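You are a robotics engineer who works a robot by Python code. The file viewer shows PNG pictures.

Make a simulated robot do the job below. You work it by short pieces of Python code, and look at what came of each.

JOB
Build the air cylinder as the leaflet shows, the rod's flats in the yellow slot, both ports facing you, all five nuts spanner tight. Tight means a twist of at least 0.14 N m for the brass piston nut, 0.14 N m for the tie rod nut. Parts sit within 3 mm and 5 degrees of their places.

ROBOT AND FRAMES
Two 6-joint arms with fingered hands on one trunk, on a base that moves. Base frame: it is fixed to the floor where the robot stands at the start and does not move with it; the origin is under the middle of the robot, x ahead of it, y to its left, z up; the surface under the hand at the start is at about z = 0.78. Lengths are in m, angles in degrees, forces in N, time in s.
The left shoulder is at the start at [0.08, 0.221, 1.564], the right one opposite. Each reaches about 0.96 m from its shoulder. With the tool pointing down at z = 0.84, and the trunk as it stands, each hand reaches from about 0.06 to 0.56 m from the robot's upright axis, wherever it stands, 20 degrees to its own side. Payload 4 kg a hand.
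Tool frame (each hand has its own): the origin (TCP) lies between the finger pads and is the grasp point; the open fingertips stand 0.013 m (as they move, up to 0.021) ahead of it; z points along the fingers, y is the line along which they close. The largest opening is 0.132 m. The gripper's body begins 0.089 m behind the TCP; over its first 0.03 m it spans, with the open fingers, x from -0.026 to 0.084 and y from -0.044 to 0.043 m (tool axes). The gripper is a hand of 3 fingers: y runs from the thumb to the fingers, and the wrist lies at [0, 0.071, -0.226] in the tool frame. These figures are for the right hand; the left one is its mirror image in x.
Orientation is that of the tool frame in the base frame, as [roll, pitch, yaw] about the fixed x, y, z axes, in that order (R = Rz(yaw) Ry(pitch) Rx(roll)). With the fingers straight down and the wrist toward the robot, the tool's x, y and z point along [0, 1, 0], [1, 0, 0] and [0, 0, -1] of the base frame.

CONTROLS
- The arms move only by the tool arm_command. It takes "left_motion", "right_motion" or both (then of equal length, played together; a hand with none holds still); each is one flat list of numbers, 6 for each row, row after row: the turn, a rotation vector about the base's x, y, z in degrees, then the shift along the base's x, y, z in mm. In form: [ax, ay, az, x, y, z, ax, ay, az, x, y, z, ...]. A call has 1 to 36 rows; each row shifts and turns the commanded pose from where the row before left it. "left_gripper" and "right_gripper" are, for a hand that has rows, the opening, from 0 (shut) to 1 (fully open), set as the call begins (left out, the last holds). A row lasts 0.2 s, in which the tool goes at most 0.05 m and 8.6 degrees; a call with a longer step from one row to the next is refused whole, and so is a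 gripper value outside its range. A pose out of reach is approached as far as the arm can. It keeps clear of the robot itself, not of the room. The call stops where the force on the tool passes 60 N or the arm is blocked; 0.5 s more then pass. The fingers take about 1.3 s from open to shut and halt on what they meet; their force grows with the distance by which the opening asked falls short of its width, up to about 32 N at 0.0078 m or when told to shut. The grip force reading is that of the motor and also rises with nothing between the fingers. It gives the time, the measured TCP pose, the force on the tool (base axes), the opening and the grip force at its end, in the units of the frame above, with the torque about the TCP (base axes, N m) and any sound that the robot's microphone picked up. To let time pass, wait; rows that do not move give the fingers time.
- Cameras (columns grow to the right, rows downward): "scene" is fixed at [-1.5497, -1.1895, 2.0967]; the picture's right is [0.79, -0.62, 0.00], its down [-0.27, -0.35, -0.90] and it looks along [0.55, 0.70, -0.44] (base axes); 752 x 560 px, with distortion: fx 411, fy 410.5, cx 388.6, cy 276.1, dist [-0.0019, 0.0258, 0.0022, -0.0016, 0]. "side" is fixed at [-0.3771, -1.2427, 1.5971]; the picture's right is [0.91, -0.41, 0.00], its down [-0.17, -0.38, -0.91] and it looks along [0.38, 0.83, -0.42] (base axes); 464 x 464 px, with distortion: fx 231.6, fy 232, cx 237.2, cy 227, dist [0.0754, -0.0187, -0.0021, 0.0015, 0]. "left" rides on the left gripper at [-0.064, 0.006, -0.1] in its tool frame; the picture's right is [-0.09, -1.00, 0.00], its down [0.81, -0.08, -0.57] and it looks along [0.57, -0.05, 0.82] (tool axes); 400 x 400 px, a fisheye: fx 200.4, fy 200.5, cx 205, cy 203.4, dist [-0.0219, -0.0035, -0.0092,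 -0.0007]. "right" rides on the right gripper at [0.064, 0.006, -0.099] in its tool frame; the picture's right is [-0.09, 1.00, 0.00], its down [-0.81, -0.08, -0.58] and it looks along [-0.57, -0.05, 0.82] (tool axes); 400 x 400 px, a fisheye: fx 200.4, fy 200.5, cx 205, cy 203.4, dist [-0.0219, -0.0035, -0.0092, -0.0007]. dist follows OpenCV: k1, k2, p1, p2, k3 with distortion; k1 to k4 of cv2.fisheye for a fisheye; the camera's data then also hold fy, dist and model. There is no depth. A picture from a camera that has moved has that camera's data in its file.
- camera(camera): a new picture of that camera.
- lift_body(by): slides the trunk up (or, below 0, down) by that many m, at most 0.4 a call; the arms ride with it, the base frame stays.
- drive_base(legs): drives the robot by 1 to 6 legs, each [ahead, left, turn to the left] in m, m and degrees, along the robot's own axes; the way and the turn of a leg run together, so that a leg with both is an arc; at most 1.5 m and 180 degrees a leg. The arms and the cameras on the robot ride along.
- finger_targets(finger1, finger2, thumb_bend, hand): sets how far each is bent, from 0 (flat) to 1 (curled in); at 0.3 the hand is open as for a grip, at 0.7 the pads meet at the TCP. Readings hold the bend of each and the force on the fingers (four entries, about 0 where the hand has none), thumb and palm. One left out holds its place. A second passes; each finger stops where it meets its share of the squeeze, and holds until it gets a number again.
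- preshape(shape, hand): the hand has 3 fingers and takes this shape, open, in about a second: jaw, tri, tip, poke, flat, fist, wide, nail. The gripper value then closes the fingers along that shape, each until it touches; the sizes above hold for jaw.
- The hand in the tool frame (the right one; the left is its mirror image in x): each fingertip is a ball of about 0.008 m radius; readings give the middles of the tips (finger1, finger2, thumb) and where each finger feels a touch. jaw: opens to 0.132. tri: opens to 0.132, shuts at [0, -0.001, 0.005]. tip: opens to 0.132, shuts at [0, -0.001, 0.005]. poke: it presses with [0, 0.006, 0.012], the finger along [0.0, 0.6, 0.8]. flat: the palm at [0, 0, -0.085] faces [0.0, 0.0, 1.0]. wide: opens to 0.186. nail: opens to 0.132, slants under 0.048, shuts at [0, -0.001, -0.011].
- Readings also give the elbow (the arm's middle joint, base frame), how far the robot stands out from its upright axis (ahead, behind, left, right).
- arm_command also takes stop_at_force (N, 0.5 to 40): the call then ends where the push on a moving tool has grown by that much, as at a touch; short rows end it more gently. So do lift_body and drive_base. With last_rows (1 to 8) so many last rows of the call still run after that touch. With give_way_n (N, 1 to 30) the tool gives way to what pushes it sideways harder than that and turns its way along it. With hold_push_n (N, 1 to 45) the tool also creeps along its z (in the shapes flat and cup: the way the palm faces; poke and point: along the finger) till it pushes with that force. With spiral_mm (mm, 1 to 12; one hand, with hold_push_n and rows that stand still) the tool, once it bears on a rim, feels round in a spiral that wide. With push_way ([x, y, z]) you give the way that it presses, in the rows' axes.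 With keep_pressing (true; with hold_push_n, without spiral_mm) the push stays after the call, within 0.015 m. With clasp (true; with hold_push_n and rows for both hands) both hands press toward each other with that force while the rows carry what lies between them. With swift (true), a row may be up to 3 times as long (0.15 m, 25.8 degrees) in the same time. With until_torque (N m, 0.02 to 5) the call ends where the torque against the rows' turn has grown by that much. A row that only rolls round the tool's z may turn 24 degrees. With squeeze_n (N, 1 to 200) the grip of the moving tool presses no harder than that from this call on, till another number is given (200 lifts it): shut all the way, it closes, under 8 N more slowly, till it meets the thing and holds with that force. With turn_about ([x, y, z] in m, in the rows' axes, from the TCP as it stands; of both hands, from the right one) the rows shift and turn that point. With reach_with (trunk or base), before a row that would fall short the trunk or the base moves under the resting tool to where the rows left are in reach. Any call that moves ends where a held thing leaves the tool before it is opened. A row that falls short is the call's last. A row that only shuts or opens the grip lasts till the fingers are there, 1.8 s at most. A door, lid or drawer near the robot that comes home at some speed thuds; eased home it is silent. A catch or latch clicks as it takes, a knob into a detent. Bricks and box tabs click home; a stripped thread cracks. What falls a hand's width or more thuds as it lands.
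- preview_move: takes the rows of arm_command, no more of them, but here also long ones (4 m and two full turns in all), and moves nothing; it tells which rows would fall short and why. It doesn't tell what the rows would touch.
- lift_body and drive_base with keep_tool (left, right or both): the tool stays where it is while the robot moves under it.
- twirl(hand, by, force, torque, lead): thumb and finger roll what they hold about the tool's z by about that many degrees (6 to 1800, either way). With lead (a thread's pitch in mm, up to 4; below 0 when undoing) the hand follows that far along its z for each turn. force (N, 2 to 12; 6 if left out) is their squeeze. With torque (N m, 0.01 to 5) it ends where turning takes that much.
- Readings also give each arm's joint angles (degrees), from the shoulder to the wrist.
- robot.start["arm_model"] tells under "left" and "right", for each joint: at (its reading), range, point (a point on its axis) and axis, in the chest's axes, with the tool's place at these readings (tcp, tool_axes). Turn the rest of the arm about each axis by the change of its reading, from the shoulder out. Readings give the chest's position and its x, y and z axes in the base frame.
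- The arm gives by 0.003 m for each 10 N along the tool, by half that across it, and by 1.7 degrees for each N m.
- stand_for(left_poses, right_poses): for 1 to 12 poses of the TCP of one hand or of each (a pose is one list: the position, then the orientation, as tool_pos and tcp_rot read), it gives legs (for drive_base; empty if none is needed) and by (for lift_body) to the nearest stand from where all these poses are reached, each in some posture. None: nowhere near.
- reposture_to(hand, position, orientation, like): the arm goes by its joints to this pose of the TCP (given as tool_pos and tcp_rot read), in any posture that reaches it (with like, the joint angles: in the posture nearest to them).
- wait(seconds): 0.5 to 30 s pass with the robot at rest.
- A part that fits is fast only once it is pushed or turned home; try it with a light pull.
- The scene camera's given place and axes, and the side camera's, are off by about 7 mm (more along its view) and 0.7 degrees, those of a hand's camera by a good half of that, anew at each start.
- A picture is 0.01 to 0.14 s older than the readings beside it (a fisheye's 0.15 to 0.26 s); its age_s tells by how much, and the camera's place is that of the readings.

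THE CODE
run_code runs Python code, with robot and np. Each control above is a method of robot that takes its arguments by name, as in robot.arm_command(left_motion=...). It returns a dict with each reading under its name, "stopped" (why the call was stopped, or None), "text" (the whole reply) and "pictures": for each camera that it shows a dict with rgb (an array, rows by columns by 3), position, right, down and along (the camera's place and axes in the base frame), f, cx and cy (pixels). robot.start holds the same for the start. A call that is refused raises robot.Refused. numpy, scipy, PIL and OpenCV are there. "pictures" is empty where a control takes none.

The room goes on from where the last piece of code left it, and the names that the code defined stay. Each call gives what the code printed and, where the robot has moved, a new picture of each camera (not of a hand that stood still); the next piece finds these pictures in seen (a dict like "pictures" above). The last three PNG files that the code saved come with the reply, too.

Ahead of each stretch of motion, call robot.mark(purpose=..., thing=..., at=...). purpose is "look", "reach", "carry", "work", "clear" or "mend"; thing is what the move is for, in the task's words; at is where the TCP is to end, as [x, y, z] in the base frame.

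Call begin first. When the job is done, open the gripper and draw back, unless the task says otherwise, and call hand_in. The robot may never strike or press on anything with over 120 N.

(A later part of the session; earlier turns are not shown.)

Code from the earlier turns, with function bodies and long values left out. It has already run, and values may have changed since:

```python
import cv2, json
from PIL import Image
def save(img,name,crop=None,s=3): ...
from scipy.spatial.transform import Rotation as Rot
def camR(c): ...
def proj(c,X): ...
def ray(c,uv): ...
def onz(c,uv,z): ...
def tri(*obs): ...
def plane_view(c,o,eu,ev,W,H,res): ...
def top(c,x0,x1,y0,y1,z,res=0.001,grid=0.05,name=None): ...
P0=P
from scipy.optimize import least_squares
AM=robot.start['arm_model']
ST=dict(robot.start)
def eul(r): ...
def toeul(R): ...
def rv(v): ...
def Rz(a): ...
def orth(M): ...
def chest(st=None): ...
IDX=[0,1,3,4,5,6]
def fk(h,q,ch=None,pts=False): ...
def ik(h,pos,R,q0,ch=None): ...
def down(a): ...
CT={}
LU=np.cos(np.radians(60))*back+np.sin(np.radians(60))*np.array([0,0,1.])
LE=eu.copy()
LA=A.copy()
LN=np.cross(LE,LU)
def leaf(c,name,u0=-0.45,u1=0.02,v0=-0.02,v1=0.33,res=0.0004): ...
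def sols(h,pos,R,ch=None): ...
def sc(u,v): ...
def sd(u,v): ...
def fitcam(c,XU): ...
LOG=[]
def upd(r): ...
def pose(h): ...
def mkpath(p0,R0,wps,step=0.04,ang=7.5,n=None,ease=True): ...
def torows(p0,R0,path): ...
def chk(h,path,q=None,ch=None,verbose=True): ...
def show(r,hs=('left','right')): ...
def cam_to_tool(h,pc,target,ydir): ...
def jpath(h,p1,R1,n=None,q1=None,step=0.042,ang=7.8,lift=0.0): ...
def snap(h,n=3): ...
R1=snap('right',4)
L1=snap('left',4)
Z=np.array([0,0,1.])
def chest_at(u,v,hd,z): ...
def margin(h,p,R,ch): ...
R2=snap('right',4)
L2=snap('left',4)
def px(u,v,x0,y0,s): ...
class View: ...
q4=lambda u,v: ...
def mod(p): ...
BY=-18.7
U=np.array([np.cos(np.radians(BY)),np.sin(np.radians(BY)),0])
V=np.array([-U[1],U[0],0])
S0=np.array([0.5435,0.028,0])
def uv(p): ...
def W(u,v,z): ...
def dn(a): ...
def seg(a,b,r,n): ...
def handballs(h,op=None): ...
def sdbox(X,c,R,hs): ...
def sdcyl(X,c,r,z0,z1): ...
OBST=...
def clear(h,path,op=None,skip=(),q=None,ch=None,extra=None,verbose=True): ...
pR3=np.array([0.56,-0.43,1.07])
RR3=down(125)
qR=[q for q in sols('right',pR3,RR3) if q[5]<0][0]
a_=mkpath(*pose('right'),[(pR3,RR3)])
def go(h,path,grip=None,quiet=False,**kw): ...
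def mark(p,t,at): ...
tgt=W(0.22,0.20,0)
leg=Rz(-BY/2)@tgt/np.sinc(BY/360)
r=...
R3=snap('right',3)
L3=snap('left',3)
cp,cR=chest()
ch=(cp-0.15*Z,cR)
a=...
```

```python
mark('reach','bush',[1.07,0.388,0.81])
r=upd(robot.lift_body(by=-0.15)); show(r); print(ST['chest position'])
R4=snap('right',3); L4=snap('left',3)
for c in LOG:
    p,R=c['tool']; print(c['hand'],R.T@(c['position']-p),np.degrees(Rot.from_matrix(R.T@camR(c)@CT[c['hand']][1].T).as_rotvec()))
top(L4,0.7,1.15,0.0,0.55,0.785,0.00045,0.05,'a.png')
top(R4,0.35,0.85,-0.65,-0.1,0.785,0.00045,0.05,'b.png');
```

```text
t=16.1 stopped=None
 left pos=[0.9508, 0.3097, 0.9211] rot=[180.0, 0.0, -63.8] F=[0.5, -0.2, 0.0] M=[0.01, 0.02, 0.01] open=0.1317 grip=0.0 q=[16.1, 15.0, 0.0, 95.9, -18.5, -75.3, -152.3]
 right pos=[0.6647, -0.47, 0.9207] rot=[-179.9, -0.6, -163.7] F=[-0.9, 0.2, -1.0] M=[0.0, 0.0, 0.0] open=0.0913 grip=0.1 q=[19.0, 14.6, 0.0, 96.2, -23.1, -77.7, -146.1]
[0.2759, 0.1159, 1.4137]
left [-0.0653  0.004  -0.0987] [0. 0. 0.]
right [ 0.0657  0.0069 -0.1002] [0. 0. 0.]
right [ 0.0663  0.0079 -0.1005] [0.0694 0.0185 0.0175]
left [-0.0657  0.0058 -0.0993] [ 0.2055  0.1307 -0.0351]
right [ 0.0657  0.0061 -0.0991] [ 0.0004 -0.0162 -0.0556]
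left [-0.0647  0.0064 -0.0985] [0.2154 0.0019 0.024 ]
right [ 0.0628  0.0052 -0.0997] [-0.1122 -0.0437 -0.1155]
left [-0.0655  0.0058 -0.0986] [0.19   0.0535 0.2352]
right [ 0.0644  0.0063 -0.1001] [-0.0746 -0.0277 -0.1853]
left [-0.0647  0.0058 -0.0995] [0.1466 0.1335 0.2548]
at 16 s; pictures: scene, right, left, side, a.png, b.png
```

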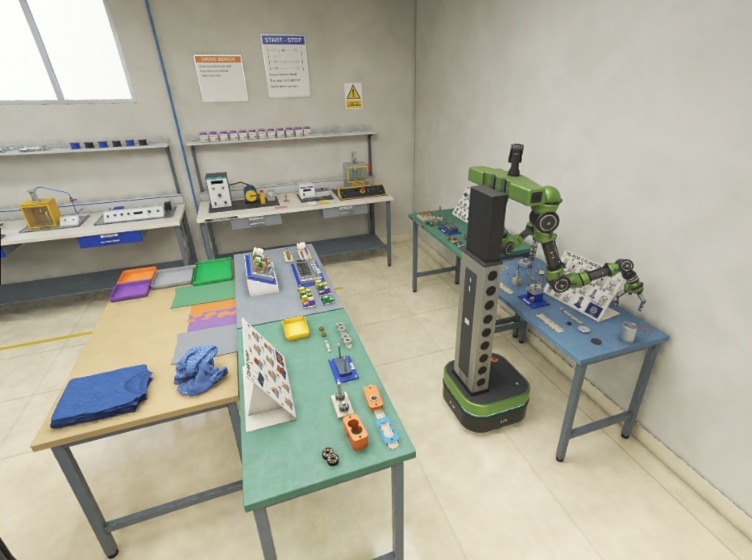

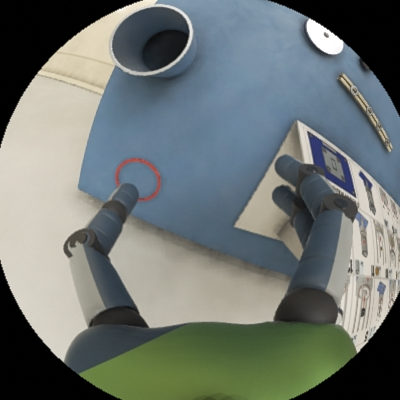

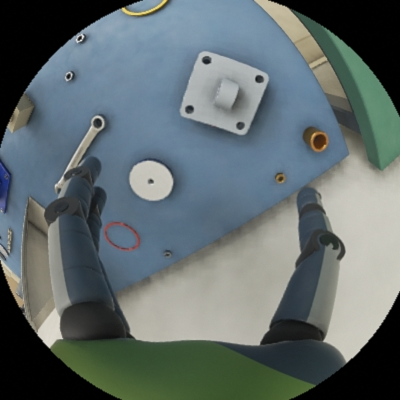

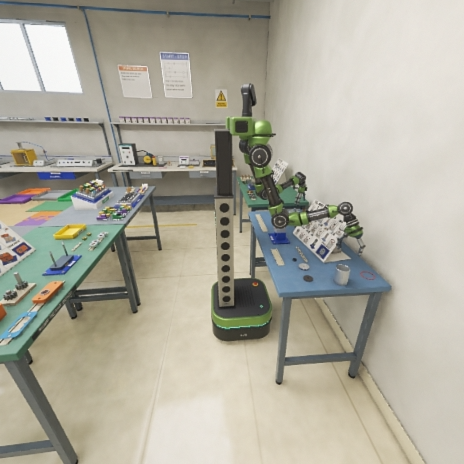

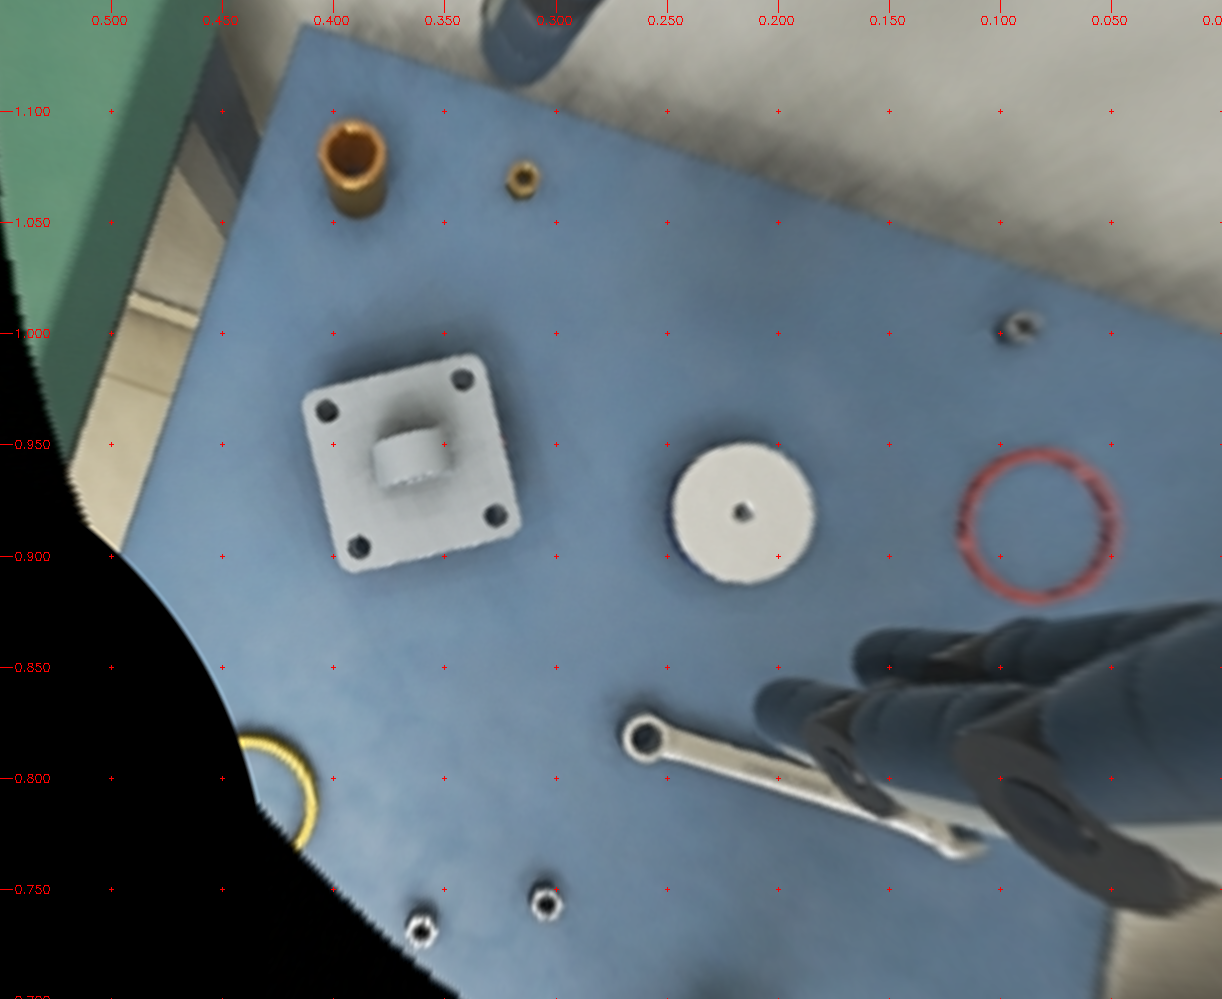

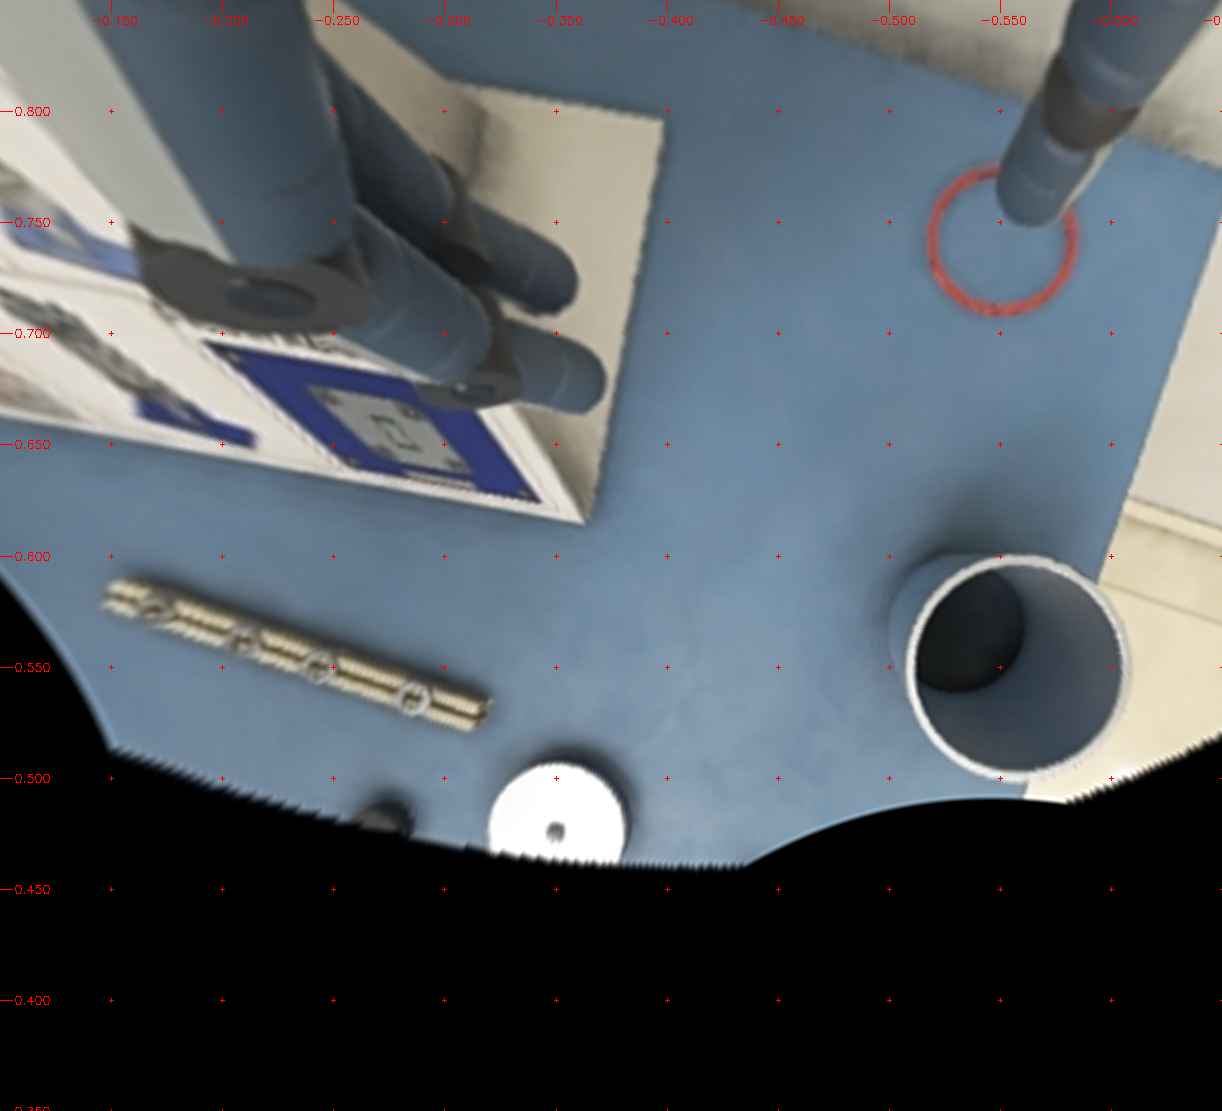

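```python
from scipy import ndimage as ndi
def chan(img,kind):
    f=img.astype(np.float32)
    return {'lum':f.mean(2),'red':f[...,0]-(f[...,1]+f[...,2])/2,'warm':f[...,0]-f[...,2],'yel':(f[...,0]+f[...,1])/2-f[...,2],'R':f[...,0],'blue':f[...,2]-f[...,0]}[kind]
def samp(ch,uv): return ndi.map_coordinates(ch,[uv[...,1],uv[...,0]],order=3,mode='nearest')
def edgepts(c,ctr,r,kind='lum',mode=-1,srch=0.003,n=72,arc=None,Rm=None):
    "mode -1: falls outward, +1: rises outward, 0: ridge, 2: any edge"
    th=np.linspace(0,2*np.pi,n,endpoint=False) if arc is None else np.radians(np.concatenate([np.arange(a,b,360/n) for a,b in arc]))
    rr=r+np.linspace(-srch,srch,41); D=np.stack([np.cos(th),np.sin(th),0*th],1)
    if Rm is not None: D=D@Rm.T
    X=np.array(ctr)+rr[None,:,None]*D[:,None,:]; uv_=proj(c,X)
    I=samp(chan(c['rgb'],kind),uv_)
    G=I-I.min(1,keepdims=True) if mode==0 else (np.abs(np.gradient(I,axis=1)) if mode==2 else mode*np.gradient(I,axis=1))
    out=[];w=[]
    for i in range(len(th)):
        k=np.argmax(G[i])
        if k<2 or k>38 or np.hypot(*(uv_[i,k]-[c['cx'],c['cy']]))>216 or uv_[i,k].min()<2 or uv_[i,k].max()>397: continue
        a,b,d=G[i,k-1:k+2]; o=0.5*(a-d)/(a-2*b+d-1e-9)
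        out.append(np.array(ctr)+(rr[k]+o*(rr[1]-rr[0]))*D[i]); w.append(b)
    return np.array(out),np.array(w)
def fitcirc(c,ctr,r,kind='lum',mode=-1,srch=0.003,fixr=False,arc=None,it=3):
    ctr=np.array(ctr,float); r0=r
    for k in range(it):
        X,w=edgepts(c,ctr,r,kind,mode,srch*(1 if k==0 else 0.6),arc=arc)
        if len(X)<12: return None
        ok=w>0.35*np.percentile(w,70); X=X[ok]
        f=lambda p:(np.hypot(X[:,0]-p[0],X[:,1]-p[1])-(r0 if fixr else p[2]))*1000
        s=least_squares(f,[ctr[0],ctr[1],r],loss='cauchy',f_scale=0.3,x_scale=0.001); ctr[:2]=s.x[:2]; r=r0 if fixr else s.x[2]
    return dict(c=ctr,r=r,rms=float(np.median(np.abs(s.fun))),n=len(X),pts=X,uv=proj(c,ctr))
def tile(c,f,half=None,S=150,txt=''):
    half=half or max(f['r']*1.35,0.010); res=2*half/S; ctr=f['c']
    im=plane_view(c,ctr+[half,half,0],[0,-1,0],[-1,0,0],S,S,res).copy()
    for t in np.linspace(0,2*np.pi,20,endpoint=False): cv2.circle(im,(int(8*(S/2+f['r']/res*np.cos(t))),int(8*(S/2+f['r']/res*np.sin(t)))),6,(0,255,0),-1,cv2.LINE_AA,3)
    cv2.putText(im,txt,(2,12),0,0.4,(255,255,0),1); return im
def sheet(ims,name,cols=9):
    h,w=ims[0].shape[:2]; rows=(len(ims)+cols-1)//cols; o=np.zeros((rows*h,cols*w,3),np.uint8)
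    for i,m in enumerate(ims): o[i//cols*h:(i//cols+1)*h,i%cols*w:(i%cols+1)*w]=m
    Image.fromarray(o).save(name)
L0,R0=LOG[0],LOG[1]
PIC=dict(L0=L0,L1=L1,L2=L2,L3=L3,L4=L4,R0=R0,R1=R1,R2=R2,R3=R3,R4=R4)
capc=[onz(L4,proj(L4,[1.15-v*0.00045,0.55-u*0.00045,0.785]),0.812) for u,v in [(327,411),(463,379),(496,515),(359,547)]]
FE={'oL':([0.913,0.082,0.782],0.0333,'red',0,0.009,'L1 L2 L3 L4'),'oR':([0.744,-0.55,0.782],0.0333,'red',0,0.009,'R0 R3 R4'),
'yel':([0.79,0.438,0.784],0.029,'yel',0,0.008,'L0 L1 L2 L3'),
'halfL':([0.921,0.217,0.790],0.031,'R',-1,0.008,'L1 L2 L3 L4 R1'),'halfR':([0.475,-0.349,0.790],0.031,'R',-1,0.007,'R0 R3 R4'),
'mag':([0.430,-0.445,0.785],0.025,'blue',1,0.006,'R3'),'bump':([0.475,-0.265,0.791],0.012,'blue',1,0.005,'R0 R3'),
'barrel':([0.567,-0.531,0.870],0.033,'R',0,0.006,'R0 R3 R4'),
'bush':([1.069,0.388,0.810],0.012,'R',0,0.005,'L3 L4')}
for i,p in enumerate(capc): FE['cap%d'%i]=(p,0.0045,'lum',1,0.004,'L1 L3 L4')
FE['n1']=([0.733,0.360,0.7865],0.0036,'lum',1,0.003,'L0 L1 L3 L4'); FE['n2']=([0.745,0.304,0.7865],0.0036,'lum',1,0.003,'L1 L3 L4')
FE['ring']=([0.821,0.260,0.787],0.007,'lum',1,0.004,'L1 L3 L4')
OB=[];ims=[]
def darkest(c,p,rad=0.009,s=0.002):
    res=0.00025; n=int(2*rad/res); im=chan(plane_view(c,np.array(p)+[rad*2,rad*2,0],[0,-1,0],[-1,0,0],2*n,2*n,res),'lum')
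    g=ndi.gaussian_filter(im,s/res)-ndi.gaussian_filter(im,1.6*s/res); g=g[n//2:-n//2,n//2:-n//2]; v_,u_=np.unravel_index(np.argmin(g),g.shape)
    return np.array(p)+[rad-v_*res,rad-u_*res,0]
for n,(p,r_,k,m,sr,ps) in FE.items():
    for pn in ps.split():
        c=PIC[pn]; p0=darkest(c,p) if r_<0.008 else p
        f=fitcirc(c,p0,r_,k,m,sr)
        if f is None: print(n,pn,'none'); continue
        OB.append((n,pn,f)); ims.append(tile(c,f,txt=n+' '+pn)); print(n,pn,f['c'],round(f['r']*2000,1),round(f['rms'],2),f['n'])
sheet(ims,'a.png')
```

```text
oL L1 [0.9223 0.0769 0.782 ] 66.6 0.1 72
oL L2 [0.9002 0.0842 0.782 ] 64.3 0.18 72
oL L3 [0.9136 0.0789 0.782 ] 65.6 0.13 72
oL L4 [0.9132 0.0792 0.782 ] 65.9 0.18 72
oR R0 [ 0.7431 -0.5444  0.782 ] 63.9 0.17 72
oR R3 [ 0.7486 -0.5534  0.782 ] 64.8 0.13 72
oR R4 [ 0.7438 -0.5517  0.782 ] 63.9 0.11 59
yel L0 [0.7903 0.4401 0.784 ] 57.3 0.12 72
yel L1 [0.7929 0.4395 0.784 ] 57.8 0.07 72
yel L2 [0.7803 0.4413 0.784 ] 56.7 0.12 72
yel L3 [0.7873 0.4386 0.784 ] 57.0 0.08 72
halfL L1 [0.9276 0.2174 0.79  ] 63.0 0.24 72
halfL L2 [0.9075 0.2212 0.79  ] 61.6 0.53 72
halfL L3 [0.9196 0.2183 0.79  ] 61.7 0.23 72
halfL L4 [0.9193 0.2188 0.79  ] 61.8 0.22 72
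halfL R1 [0.9221 0.2189 0.79  ] 60.7 0.46 65
halfR R0 [ 0.4759 -0.3454  0.79  ] 60.5 0.25 72
halfR R3 [ 0.4797 -0.3515  0.79  ] 61.0 0.23 72
halfR R4 [ 0.4787 -0.3531  0.79  ] 59.5 0.15 48
mag R3 [ 0.4313 -0.4461  0.785 ] 52.7 0.4 72
bump R0 [ 0.474  -0.2621  0.791 ] 24.8 0.23 66
bump R3 [ 0.4778 -0.2702  0.791 ] 25.9 0.34 67
barrel R0 [ 0.5653 -0.5267  0.87  ] 71.2 0.82 31
barrel R3 [ 0.5702 -0.5325  0.87  ] 64.3 0.07 59
barrel R4 [ 0.5683 -0.531   0.87  ] 63.0 0.12 57
bush L3 [1.0659 0.3894 0.81  ] 23.5 0.19 72
bush L4 [1.0637 0.389  0.81  ] 23.0 0.24 72
cap0 L1 [0.9678 0.4002 0.812 ] 5.8 0.21 72
cap0 L3 [0.9598 0.3987 0.812 ] 8.1 0.14 72
cap0 L4 [0.9596 0.3987 0.812 ] 9.0 0.11 72
cap1 L1 [0.9818 0.3451 0.812 ] 7.7 0.14 72
cap1 L3 [0.9727 0.3442 0.812 ] 8.0 0.09 72
cap1 L4 [0.9722 0.3446 0.812 ] 8.9 0.13 72
cap2 L1 [0.9261 0.3321 0.812 ] 6.6 0.21 72
cap2 L3 [0.918  0.3314 0.812 ] 8.0 0.11 72
cap2 L4 [0.918  0.3314 0.812 ] 9.2 0.09 72
cap3 L1 [0.9123 0.3874 0.812 ] 6.8 0.18 72
cap3 L3 [0.9057 0.3852 0.812 ] 7.7 0.18 72
cap3 L4 [0.9052 0.3859 0.812 ] 9.0 0.06 72
n1 L0 [0.7341 0.3612 0.7865] 7.2 0.42 72
n1 L1 [0.7358 0.3616 0.7865] 6.2 0.19 66
n1 L3 [0.7316 0.3604 0.7865] 7.1 0.17 72
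n1 L4 [0.7316 0.3605 0.7865] 7.5 0.18 72
n2 L1 [0.7494 0.3036 0.7865] 7.6 0.15 72
n2 L3 [0.7437 0.3042 0.7865] 6.9 0.12 72
n2 L4 [0.744  0.3046 0.7865] 8.0 0.09 72
ring L1 [0.8274 0.2598 0.787 ] 13.4 0.16 72
ring L3 [0.8189 0.2602 0.787 ] 12.7 0.16 72
ring L4 [0.8185 0.2601 0.787 ] 13.9 0.09 72
at 16 s; pictures: a.png
```

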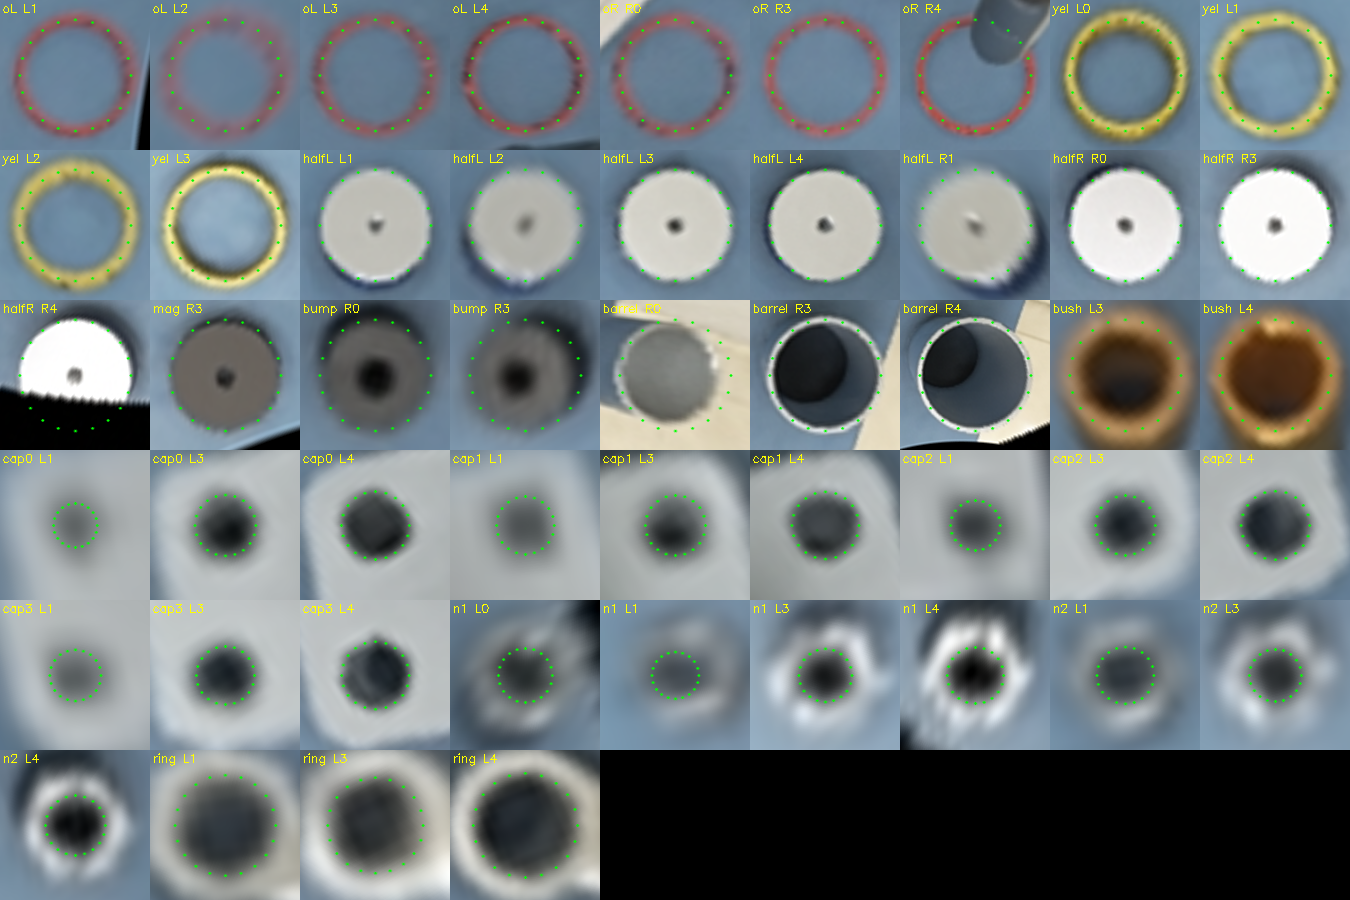

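```python
OBS=[]  # (name,pic,uv,sigma_px,radius/dist or None)
for n,pn,f in OB:
    if (n,pn) in [('barrel','R0'),('bump','R0'),('bump','R3'),('mag','R3')]: continue
    d=np.linalg.norm(f['c']-PIC[pn]['position'])
    OBS.append((n,pn,f['uv'],0.5 if pn=='R1' or n=='bush' else 0.2,(f['r']/d) if n in('oL','oR','yel','barrel') else None))
def addob(n,pn,uv_,s=0.5): OBS.append((n,pn,np.array(uv_,float),s,None))
def tv(c,u_,v_,x1,y1,res,z=0.785): return proj(c,[x1-v_*res,y1-u_*res,z])
# dark holes
for n,p,ps in [('bump',[0.476,-0.265,0.792],'R0 R3'),('mag',[0.431,-0.446,0.785],'R3'),('ring',[0.822,0.26,0.787],'L2'),('n1',[0.727,0.362,0.7865],'L2'),('n2',[0.738,0.306,0.7865],'L2')]:
    for pn in ps.split(): addob(n,pn,proj(PIC[pn],darkest(PIC[pn],p,0.008)),0.5)
addob('tc','L3',tv(L3,303,15,1.15,0.55,0.00045)); addob('tc','L4',tv(L4,302,24,1.15,0.55,0.00045)); addob('tc','L1',tv(L1,427,0,1.15,0.65,0.00055),0.8)
addob('LA','R0',px(603,468,0,0,3)); addob('LA','R3',tv(R3,585,518,0.85,-0.1,0.00045)); addob('LA','R4',tv(R4,586,523,0.85,-0.1,0.00045))
addob('flap','R3',tv(R3,665,105,0.85,-0.1,0.00045)); addob('flap','R4',tv(R4,667,120,0.85,-0.1,0.00045))
addob('w4','R0',px(434,356,0,0,3)); addob('w4','R3',tv(R3,411,691,0.85,-0.1,0.00045)); addob('w4','R4',tv(R4,414,699,0.85,-0.1,0.00045))
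addob('w1','R0',px(479,127,0,0,3)); addob('w1','R3',tv(R3,151,604,0.85,-0.1,0.00045),0.8); addob('w1','R4',tv(R4,158,609,0.85,-0.1,0.00045),0.8)
addob('chL','L2',px(786,273,0,0,3)); addob('chL','L0',tv(L0,411,551,1.0,0.8,0.0007,0.78))
addob('chL2','L2',px(802,332,0,0,3)); addob('chL2','L0',tv(L0,428,494,1.0,0.8,0.0007,0.78)); addob('chL2','L1',tv(L1,274,903,1.15,0.65,0.00055))
addob('tcn','L2',px(876,178,0,0,3)); addob('tcn','L0',tv(L0,276,583,1.0,0.8,0.0007,0.78))
addob('bnut','L3',tv(L3,524,176,1.15,0.55,0.00045),0.3); addob('bnut','L4',tv(L4,524,178,1.15,0.55,0.00045),0.3); addob('bnut','L2',px(841,775,0,0,3)); addob('bnut','L1',px(143,427,100,0,4))
addob('n4','L3',tv(L3,1018,328,1.15,0.55,0.00045),0.4); addob('n4','L4',tv(L4,1025,327,1.15,0.55,0.00045),0.4); addob('n4','L1',px(245,92,100,0,4)); addob('n4','L2',px(640,832,0,0,3))
addob('n3','L3',tv(L3,978,703,1.15,0.55,0.00045),0.4); addob('n3','L1',px(520,93,100,0,4),0.4); addob('n3','L2',px(552,749,0,0,3))
MNT={'left':np.zeros(6),'right':np.zeros(6)}
def corr(c,m=None,nz=None):
    m=MNT[c['hand']] if m is None else m
    if nz is not None: m=m+nz
    R=camR(c); d=dict(c); d['position']=c['position']+R@m[3:]/1000; R=R@rv(m[:3]); d['right'],d['down'],d['along']=R.T; return d
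def BA(OBS,PIC,sn=(0.08,0.5),extra=None,verbose=True):
    names=sorted({o[0] for o in OBS if sum(q[0]==o[0] for q in OBS)>1}); pics=sorted({o[1] for o in OBS}); O=[o for o in OBS if o[0] in names]
    X0={n:tri(*[(corr(PIC[o[1]]),o[2]) for o in O if o[0]==n])[0] for n in names}
    x0=np.r_[MNT['left'],MNT['right'],np.zeros(6*len(pics)),np.concatenate([X0[n]*1000 for n in names])]
    k=12+6*len(pics)
    def un(x):
        M={'left':x[:6],'right':x[6:12]}
        C={p:corr(PIC[p],M[PIC[p]['hand']],x[12+6*i:18+6*i]) for i,p in enumerate(pics)}
        return M,C,{n:x[k+3*i:k+3*i+3]/1000 for i,n in enumerate(names)}
    def f(x):
        M,C,X=un(x); r=[]
        for p in pics:
            oo=[o for o in O if o[1]==p]
            if oo: r.append(((proj(C[p],np.array([X[o[0]] for o in oo]))-np.array([o[2] for o in oo]))/np.array([o[3] for o in oo])[:,None]).ravel())
        for n in names:
            rr=np.array([o[4]*np.linalg.norm(X[n]-C[o[1]]['position']) for o in O if o[0]==n and o[4]])
            if len(rr)>1: r.append((rr-rr.mean())/0.00012)
        r.append(x[:12]/np.tile([.4]*3+[3.5]*3,2)); r.append(x[12:k]/np.tile([sn[0]]*3+[sn[1]]*3,len(pics)))
        if extra: r.append(extra(M,C,X))
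        return np.concatenate(r)
    s=least_squares(f,x0,loss='soft_l1',f_scale=1.5); M,C,X=un(s.x)
    cov=np.linalg.inv(s.jac.T@s.jac)
    if verbose:
        print('cost',round(s.cost,1),len(s.fun)); print(M); print('sd',np.sqrt(np.diag(cov))[:12])
        for i,p in enumerate(pics): print(p,np.round(s.x[12+6*i:18+6*i],2))
        for n in names: print(n,X[n],np.round([np.linalg.norm(proj(C[o[1]],X[n])-o[2]) for o in O if o[0]==n],1),np.round([2000*o[4]*np.linalg.norm(X[n]-C[o[1]]['position']) for o in O if o[0]==n and o[4]],1))
    return M,C,X
M,C,X=BA(OBS,PIC)
def tipview(c,cc,S=4,crop=(60,130,360,260)):
    x0,y0,x1,y1=crop; im=cv2.resize(np.ascontiguousarray(c['rgb'][y0:y1,x0:x1]),None,fx=S,fy=S,interpolation=cv2.INTER_CUBIC)
    p,R=c['tool']
    for t in c['tips']:
        ctr=p+R@t; a=ctr-cc['position']; a/=np.linalg.norm(a); e1=np.cross(a,[0.3,.2,1]); e1/=np.linalg.norm(e1); e2=np.cross(a,e1)
        th=np.linspace(0,2*np.pi,24); q=proj(cc,ctr+0.008*(np.cos(th)[:,None]*e1+np.sin(th)[:,None]*e2))
        for u_,v_ in q: cv2.circle(im,(int(8*((u_-x0+.5)*S-.5)),int(8*((v_-y0+.5)*S-.5))),10,(0,255,0),-1,cv2.LINE_AA,3)
    return im
sheet([tipview(L3,corr(L3,M['left'])),tipview(R3,corr(R3,M['right'])),tipview(R2,corr(R2,M['right']))],'a.png',1)
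```

```text
cost 49.9 243
{'left': array([-0.1794,  0.1134,  0.1176,  1.9296,  2.0888, -2.6807]), 'right': array([ 0.1627,  0.4273, -0.0338, -1.1414,  0.0791,  0.4953])}
sd [0.1274 0.1243 0.1428 0.9645 1.2826 1.5081 0.2003 0.2648 0.3051 1.5796 2.389  2.9596]
L0 [-0.03  0.01  0.03  0.08  0.12  0.07]
L1 [ 0.07 -0.01  0.14  0.12 -0.48  0.62]
L2 [-0.51  0.07 -0.37 -0.05  0.21  0.02]
L3 [ 0.05 -0.05 -0.   -0.16 -0.01 -0.83]
L4 [ 0.03 -0.    0.    0.05  0.13 -0.06]
R0 [-0.02  0.02  0.    0.06  0.11 -0.22]
R1 [-0.02 -0.01 -0.01 -0.07  0.08  0.06]
R3 [ 0.11  0.02 -0.01  0.04 -0.71 -0.18]
R4 [-0.03 -0.01  0.02 -0.05  0.37  0.37]
LA [ 0.6147 -0.3591  0.7761] [0.1 0.4 0.2] []
barrel [ 0.5677 -0.5333  0.8633] [0.1 0. ] [65.6 65.5]
bnut [1.0753 0.314  0.7848] [0.1 0.1 0.5 0.2] []
bump [ 0.4705 -0.2631  0.7825] [0.1 0.1] []
bush [1.0717 0.3905 0.8064] [0.1 0. ] []
cap0 [0.9626 0.3997 0.8135] [0.1 0.  0. ] []
cap1 [0.9753 0.345  0.8142] [0.2 0.1 0.1] []
cap2 [0.9205 0.3319 0.8142] [0.  0.1 0.1] []
cap3 [0.9077 0.3868 0.8135] [0.3 0.4 0. ] []
chL [0.6089 0.5126 0.7937] [0.9 0.5] []
chL2 [0.6498 0.5011 0.7864] [0.2 0.1 0.3] []
flap [ 0.8055 -0.395   0.7726] [0. 0.] []
halfL [0.9219 0.218  0.7914] [0.1 0.3 0.1 0.1 0.3] []
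halfR [ 0.4736 -0.3483  0.7817] [0.  0.1 0. ] []
n1 [0.7322 0.3615 0.7869] [0.  0.6 0.2 0.2 0.7] []
n2 [0.745  0.3047 0.7871] [0.2 0.1 0.1 0.4] []
n3 [0.8359 0.1106 0.7877] [0.2 0.2 0.8] []
n4 [1.0049 0.0906 0.789 ] [0.6 0.5 0.1 0.5] []
oL [0.9156 0.0782 0.7843] [0.1 0.4 0.  0. ] [66.1 65.6 66.  66.3]
oR [ 0.7492 -0.5532  0.7725] [0.1 0.1 0. ] [65.9 66.1 66.1]
ring [0.8214 0.2609 0.7907] [0.4 0.1 0.1 0.6] []
tc [1.1512 0.4163 0.7798] [0.4 0.2 0.4] []
tcn [0.5957 0.626  0.7452] [0.7 0.4] []
w1 [ 0.5735 -0.1636  0.7812] [0.1 0.1 0.4] []
w4 [ 0.5343 -0.2828  0.7816] [0.1 0.4 0.4] []
yel [0.7888 0.4406 0.7845] [0.1 0.1 0.1 0.2] [57.7 57.9 57.5 57.5]
at 16 s; pictures: a.png
```

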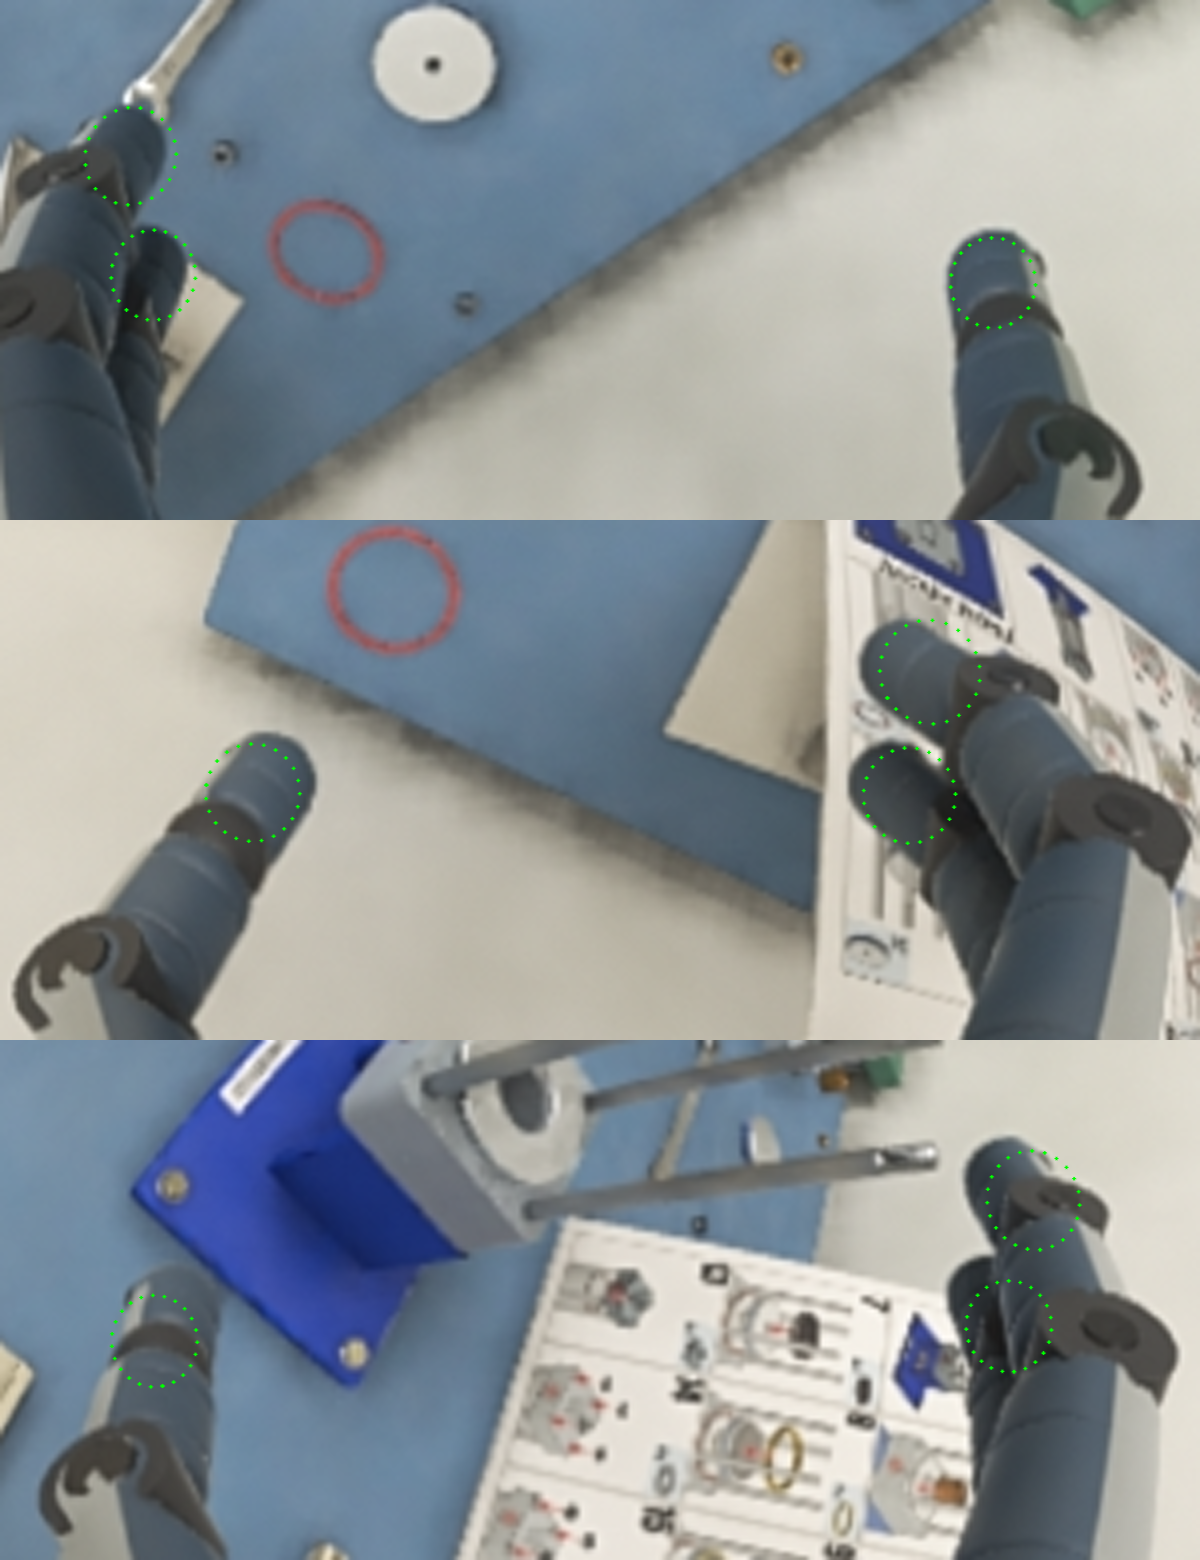

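```python
print([(k,c['t'],c.get('age_s')) for k,c in PIC.items()])
r=upd(robot.wait(seconds=0.5)); show(r)
L4b=snap('left',3); R4b=snap('right',3)
for a,b in [(L4,L4b),(R4,R4b)]:
    g=lambda c:chan(c['rgb'],'lum')[40:150,120:330].astype(np.float32)
    print(cv2.phaseCorrelate(g(a),g(b),cv2.createHanningWindow((210,110),cv2.CV_32F)),b['position']-a['position'],b['tool'][0]-a['tool'][0],b['t'])
def crop(c,u_,v_,h=25,S=8):
    M_=np.float32([[S,0,-(u_-h)*S],[0,S,-(v_-h)*S]]); return cv2.warpAffine(np.ascontiguousarray(c['rgb']),M_,(2*h*S,2*h*S),flags=cv2.INTER_CUBIC)
sheet([crop(L3,92,168),crop(L3,98,198),crop(L3,309,200),crop(R3,125,196),crop(R3,288,168),crop(R3,285,197),crop(R0,103,198),crop(R2,313,167),crop(L0,92,168)],'a.png',3)
```

```text
[('L0', 0, 0.207), ('L1', 3.2, 0.184), ('L2', 7.5, 0.203), ('L3', 13.7, 0.195), ('L4', 16.1, 0.207), ('R0', 0, 0.183), ('R1', 3.2, 0.193), ('R2', 7.5, 0.212), ('R3', 13.7, 0.204), ('R4', 16.1, 0.183)]
t=16.6 stopped=None
 left pos=[0.951, 0.3096, 0.9206] rot=[180.0, 0.0, -63.8] F=[-1.5, -0.7, 0.3] M=[-0.01, -0.02, -0.02] open=0.1317 grip=0.1 q=[16.1, 15.0, 0.0, 95.8, -18.6, -75.2, -152.2]
 right pos=[0.6649, -0.47, 0.9202] rot=[-179.9, -0.6, -163.7] F=[-0.4, 0.1, 0.0] M=[0.0, -0.01, 0.01] open=0.0913 grip=0.1 q=[19.0, 14.6, 0.0, 96.2, -23.1, -77.7, -146.1]
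((0.1028672877654202, 0.2584522336237498), 0.9869490151052122) [ 0.0002 -0.0001 -0.0005] [ 0.0002 -0.0001 -0.0005] 16.6
((-0.13082216604078667, -0.0029115492058267023), 1.0278603256484609) [ 0.0002 -0.0001 -0.0005] [ 0.0002  0.     -0.0005] 16.6
at 17 s; pictures: scene, side, a.png
```

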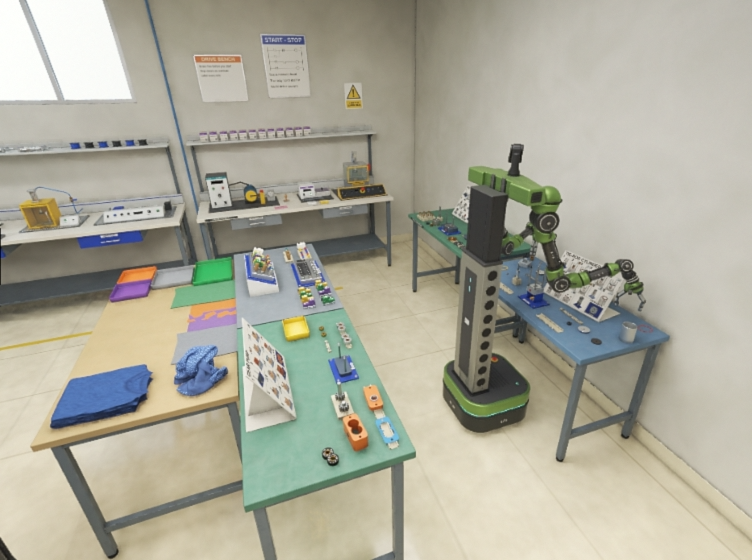

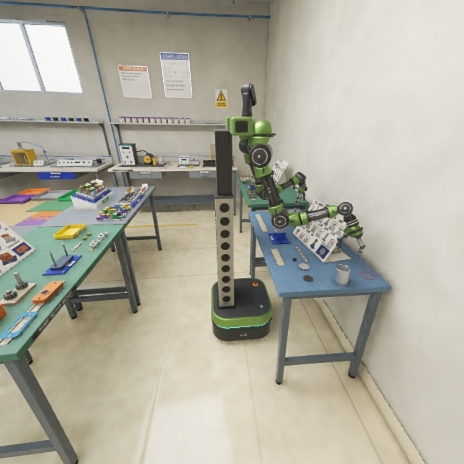

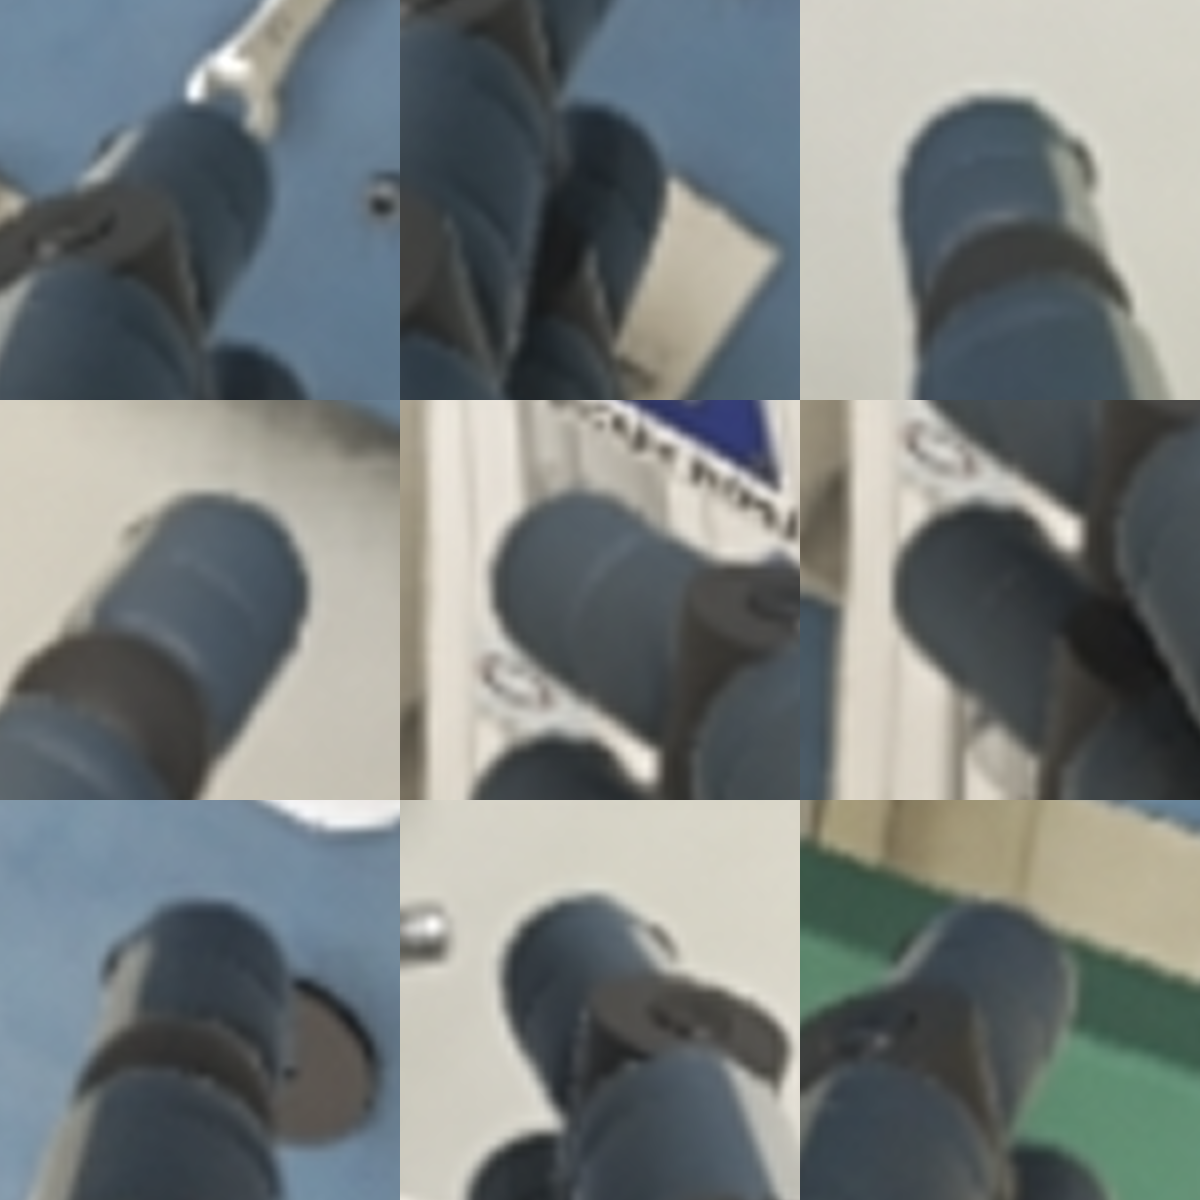

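```python
def meanCT():
    o={}
    for h in ['left','right']:
        cs=[c for c in LOG if c.get('hand')==h]
        o[h]=(np.mean([c['tool'][1].T@(c['position']-c['tool'][0]) for c in cs],0),orth(np.mean([c['tool'][1].T@camR(c) for c in cs],0)))
    return o
CT=meanCT(); print(CT)
def blend(c,w):
    "w=0: camera reading, w=1: tool reading"
    t,Rc=CT[c['hand']]; p,R=c['tool']; d=dict(c)
    d['position']=(1-w)*c['position']+w*(p+R@t); d['right'],d['down'],d['along']=orth((1-w)*camR(c)+w*R@Rc).T; return d
def toolcam(h,m=None):
    c=dict(P0[h]); c['hand']=h; c['position']=CT[h][0]; c['right'],c['down'],c['along']=CT[h][1].T; return corr(c,m)
TIPOB=[('left',L3['tips'][0],(89.2,167.4)),('left',L3['tips'][2],(308.0,198.8)),('left',L3['tips'][1],(95.8,197.0)),
('right',R3['tips'][2],(126.3,195.0)),('right',R3['tips'][0],(286.4,166.4)),('right',R3['tips'][1],(282.9,195.9)),('right',R0['tips'][2],(102.8,197.4)),('right',R2['tips'][0],(312.3,165.8))]
def extra(M,C,X):
    r=[(proj(toolcam(h,M[h]),t)-np.array(u_))/0.7 for h,t,u_ in TIPOB]
    r.append([(X['oL'][2]-X['oR'][2])/0.0004,(X['halfL'][2]-X['halfR'][2])/0.0004]); return np.concatenate(r)
PICN={k:v for k,v in PIC.items()}
for w in [0,0.5,1]:
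    print('=====',w)
    M,C,X=BA([o for o in OBS if o[0] not in('tcn','chL')],{k:blend(v,w) for k,v in PIC.items()},sn=(0.15,0.7),extra=extra,verbose=(w==0.5))
    print(M,X['oL'],X['bush'],X['oR'],np.round(extra(M,C,X),1))
```

```text
{'left': (array([-0.0651,  0.0056, -0.099 ]), array([[-0.0926,  0.8146,  0.5726],
       [-0.9957, -0.077 , -0.0514],
       [ 0.0022, -0.5749,  0.8182]])), 'right': (array([ 0.0649,  0.0064, -0.1   ]), array([[-0.0917, -0.8149, -0.5723],
       [ 0.9958, -0.0752, -0.0524],
       [-0.0004, -0.5747,  0.8184]]))}
===== 0
{'left': array([-0.0438,  0.0648,  0.1694,  2.6392,  2.3716, -0.7714]), 'right': array([-0.0868,  0.5229, -0.2008, -1.8817,  3.2616, -5.9382])} [0.9157 0.0777 0.7814] [1.0726 0.3903 0.804 ] [ 0.7493 -0.553   0.7814] [ 1.  -0.4  0.1  0.9 -0.2  0.3  0.5 -0.2  0.4  0.6 -1.1  0.2 -0.6  0.5  0.4 -2.   0.1  0. ]
===== 0.5
cost 38.6 253
{'left': array([-0.0386,  0.0778,  0.2016,  2.6308,  2.4235, -0.7633]), 'right': array([-0.0869,  0.47  , -0.1973, -1.76  ,  3.2367, -5.9592])}
sd [0.1337 0.1457 0.125  0.5644 0.4378 0.5507 0.1655 0.204  0.1803 0.6437 0.4715 0.5672]
L0 [-0.03 -0.01 -0.03 -0.22  0.01  0.16]
L1 [ 0.1   0.03  0.16  0.16 -0.73  0.79]
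L2 [-0.44  0.1  -0.46 -0.18  0.12 -0.39]
L3 [ 0.11 -0.09  0.04 -0.17 -0.07 -0.86]
L4 [ 0.11 -0.08  0.03 -0.02  0.16 -0.04]
R0 [-0.04  0.04  0.07  0.07  0.05 -0.1 ]
R1 [-0.06 -0.02 -0.02 -0.07  0.11  0.09]
R3 [ 0.14  0.03 -0.03  0.   -0.55 -0.11]
R4 [-0.03  0.01 -0.   -0.    0.44  0.1 ]
LA [ 0.6142 -0.3599  0.7833] [0.1 0.5 0.2] []
barrel [ 0.5672 -0.5342  0.8704] [0.1 0. ] [65.6 65.5]
bnut [1.0767 0.3137 0.7813] [0.1 0.1 0.5 0.3] []
bump [ 0.4695 -0.2642  0.7889] [0.1 0.1] []
bush [1.073  0.3905 0.8036] [0.1 0. ] []
cap0 [0.9637 0.3999 0.8105] [0. 0. 0.] []
cap1 [0.9763 0.3449 0.8112] [0.2 0.1 0.1] []
cap2 [0.9212 0.3319 0.8115] [0.1 0.1 0.1] []
cap3 [0.9084 0.387  0.8108] [0.3 0.4 0. ] []
chL2 [0.6505 0.5019 0.7839] [0.2 0.  0.2] []
flap [ 0.8045 -0.3955  0.7813] [0. 0.] []
halfL [0.9223 0.2177 0.7885] [0.1 0.2 0.  0.  0.2] []
halfR [ 0.4729 -0.3496  0.7886] [0.1 0.  0.1] []
n1 [0.7324 0.3619 0.7852] [0.1 0.6 0.2 0.2 0.7] []
n2 [0.7452 0.305  0.7853] [0.1 0.1 0.  0.4] []
n3 [0.8359 0.1103 0.7848] [0.3 0.1 0.7] []
n4 [1.0055 0.0897 0.7855] [0.5 0.4 0.1 0.4] []
oL [0.9159 0.0775 0.7809] [0.1 0.2 0.  0. ] [66.4 65.7 66.2 66.5]
oR [ 0.749  -0.5535  0.7809] [0.  0.1 0. ] [65.9 66.  66. ]
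ring [0.8216 0.261  0.7883] [0.2 0.1 0.1 0.6] []
tc [1.1533 0.4164 0.7763] [0.4 0.2 0.2] []
w1 [ 0.5726 -0.1645  0.7882] [0.1 0.  0.3] []
w4 [ 0.5335 -0.2838  0.7884] [0.1 0.3 0.3] []
yel [0.7894 0.441  0.7824] [0.1 0.1 0.2 0.1] [57.8 57.8 57.5 57.7]
{'left': array([-0.0386,  0.0778,  0.2016,  2.6308,  2.4235, -0.7633]), 'right': array([-0.0869,  0.47  , -0.1973, -1.76  ,  3.2367, -5.9592])} [0.9159 0.0775 0.7809] [1.073  0.3905 0.8036] [ 0.749  -0.5535  0.7809] [ 0.9 -0.4  0.   0.7 -0.2  0.3  0.5 -0.2  0.4  0.6 -1.1  0.3 -0.5  0.5  0.4 -2.   0.1 -0.1]
===== 1
{'left': array([-0.033 ,  0.0891,  0.2303,  2.6258,  2.4721, -0.7498]), 'right': array([-0.0893,  0.4129, -0.1943, -1.6265,  3.2055, -5.9803])} [0.9161 0.0772 0.7804] [1.0734 0.3906 0.8033] [ 0.7487 -0.5541  0.7803] [ 0.8 -0.5 -0.   0.6 -0.3  0.3  0.6 -0.1  0.4  0.6 -1.1  0.3 -0.4  0.6  0.5 -1.9  0.1 -0.2]
at 17 s; pictures: none, as the robot has not moved
```

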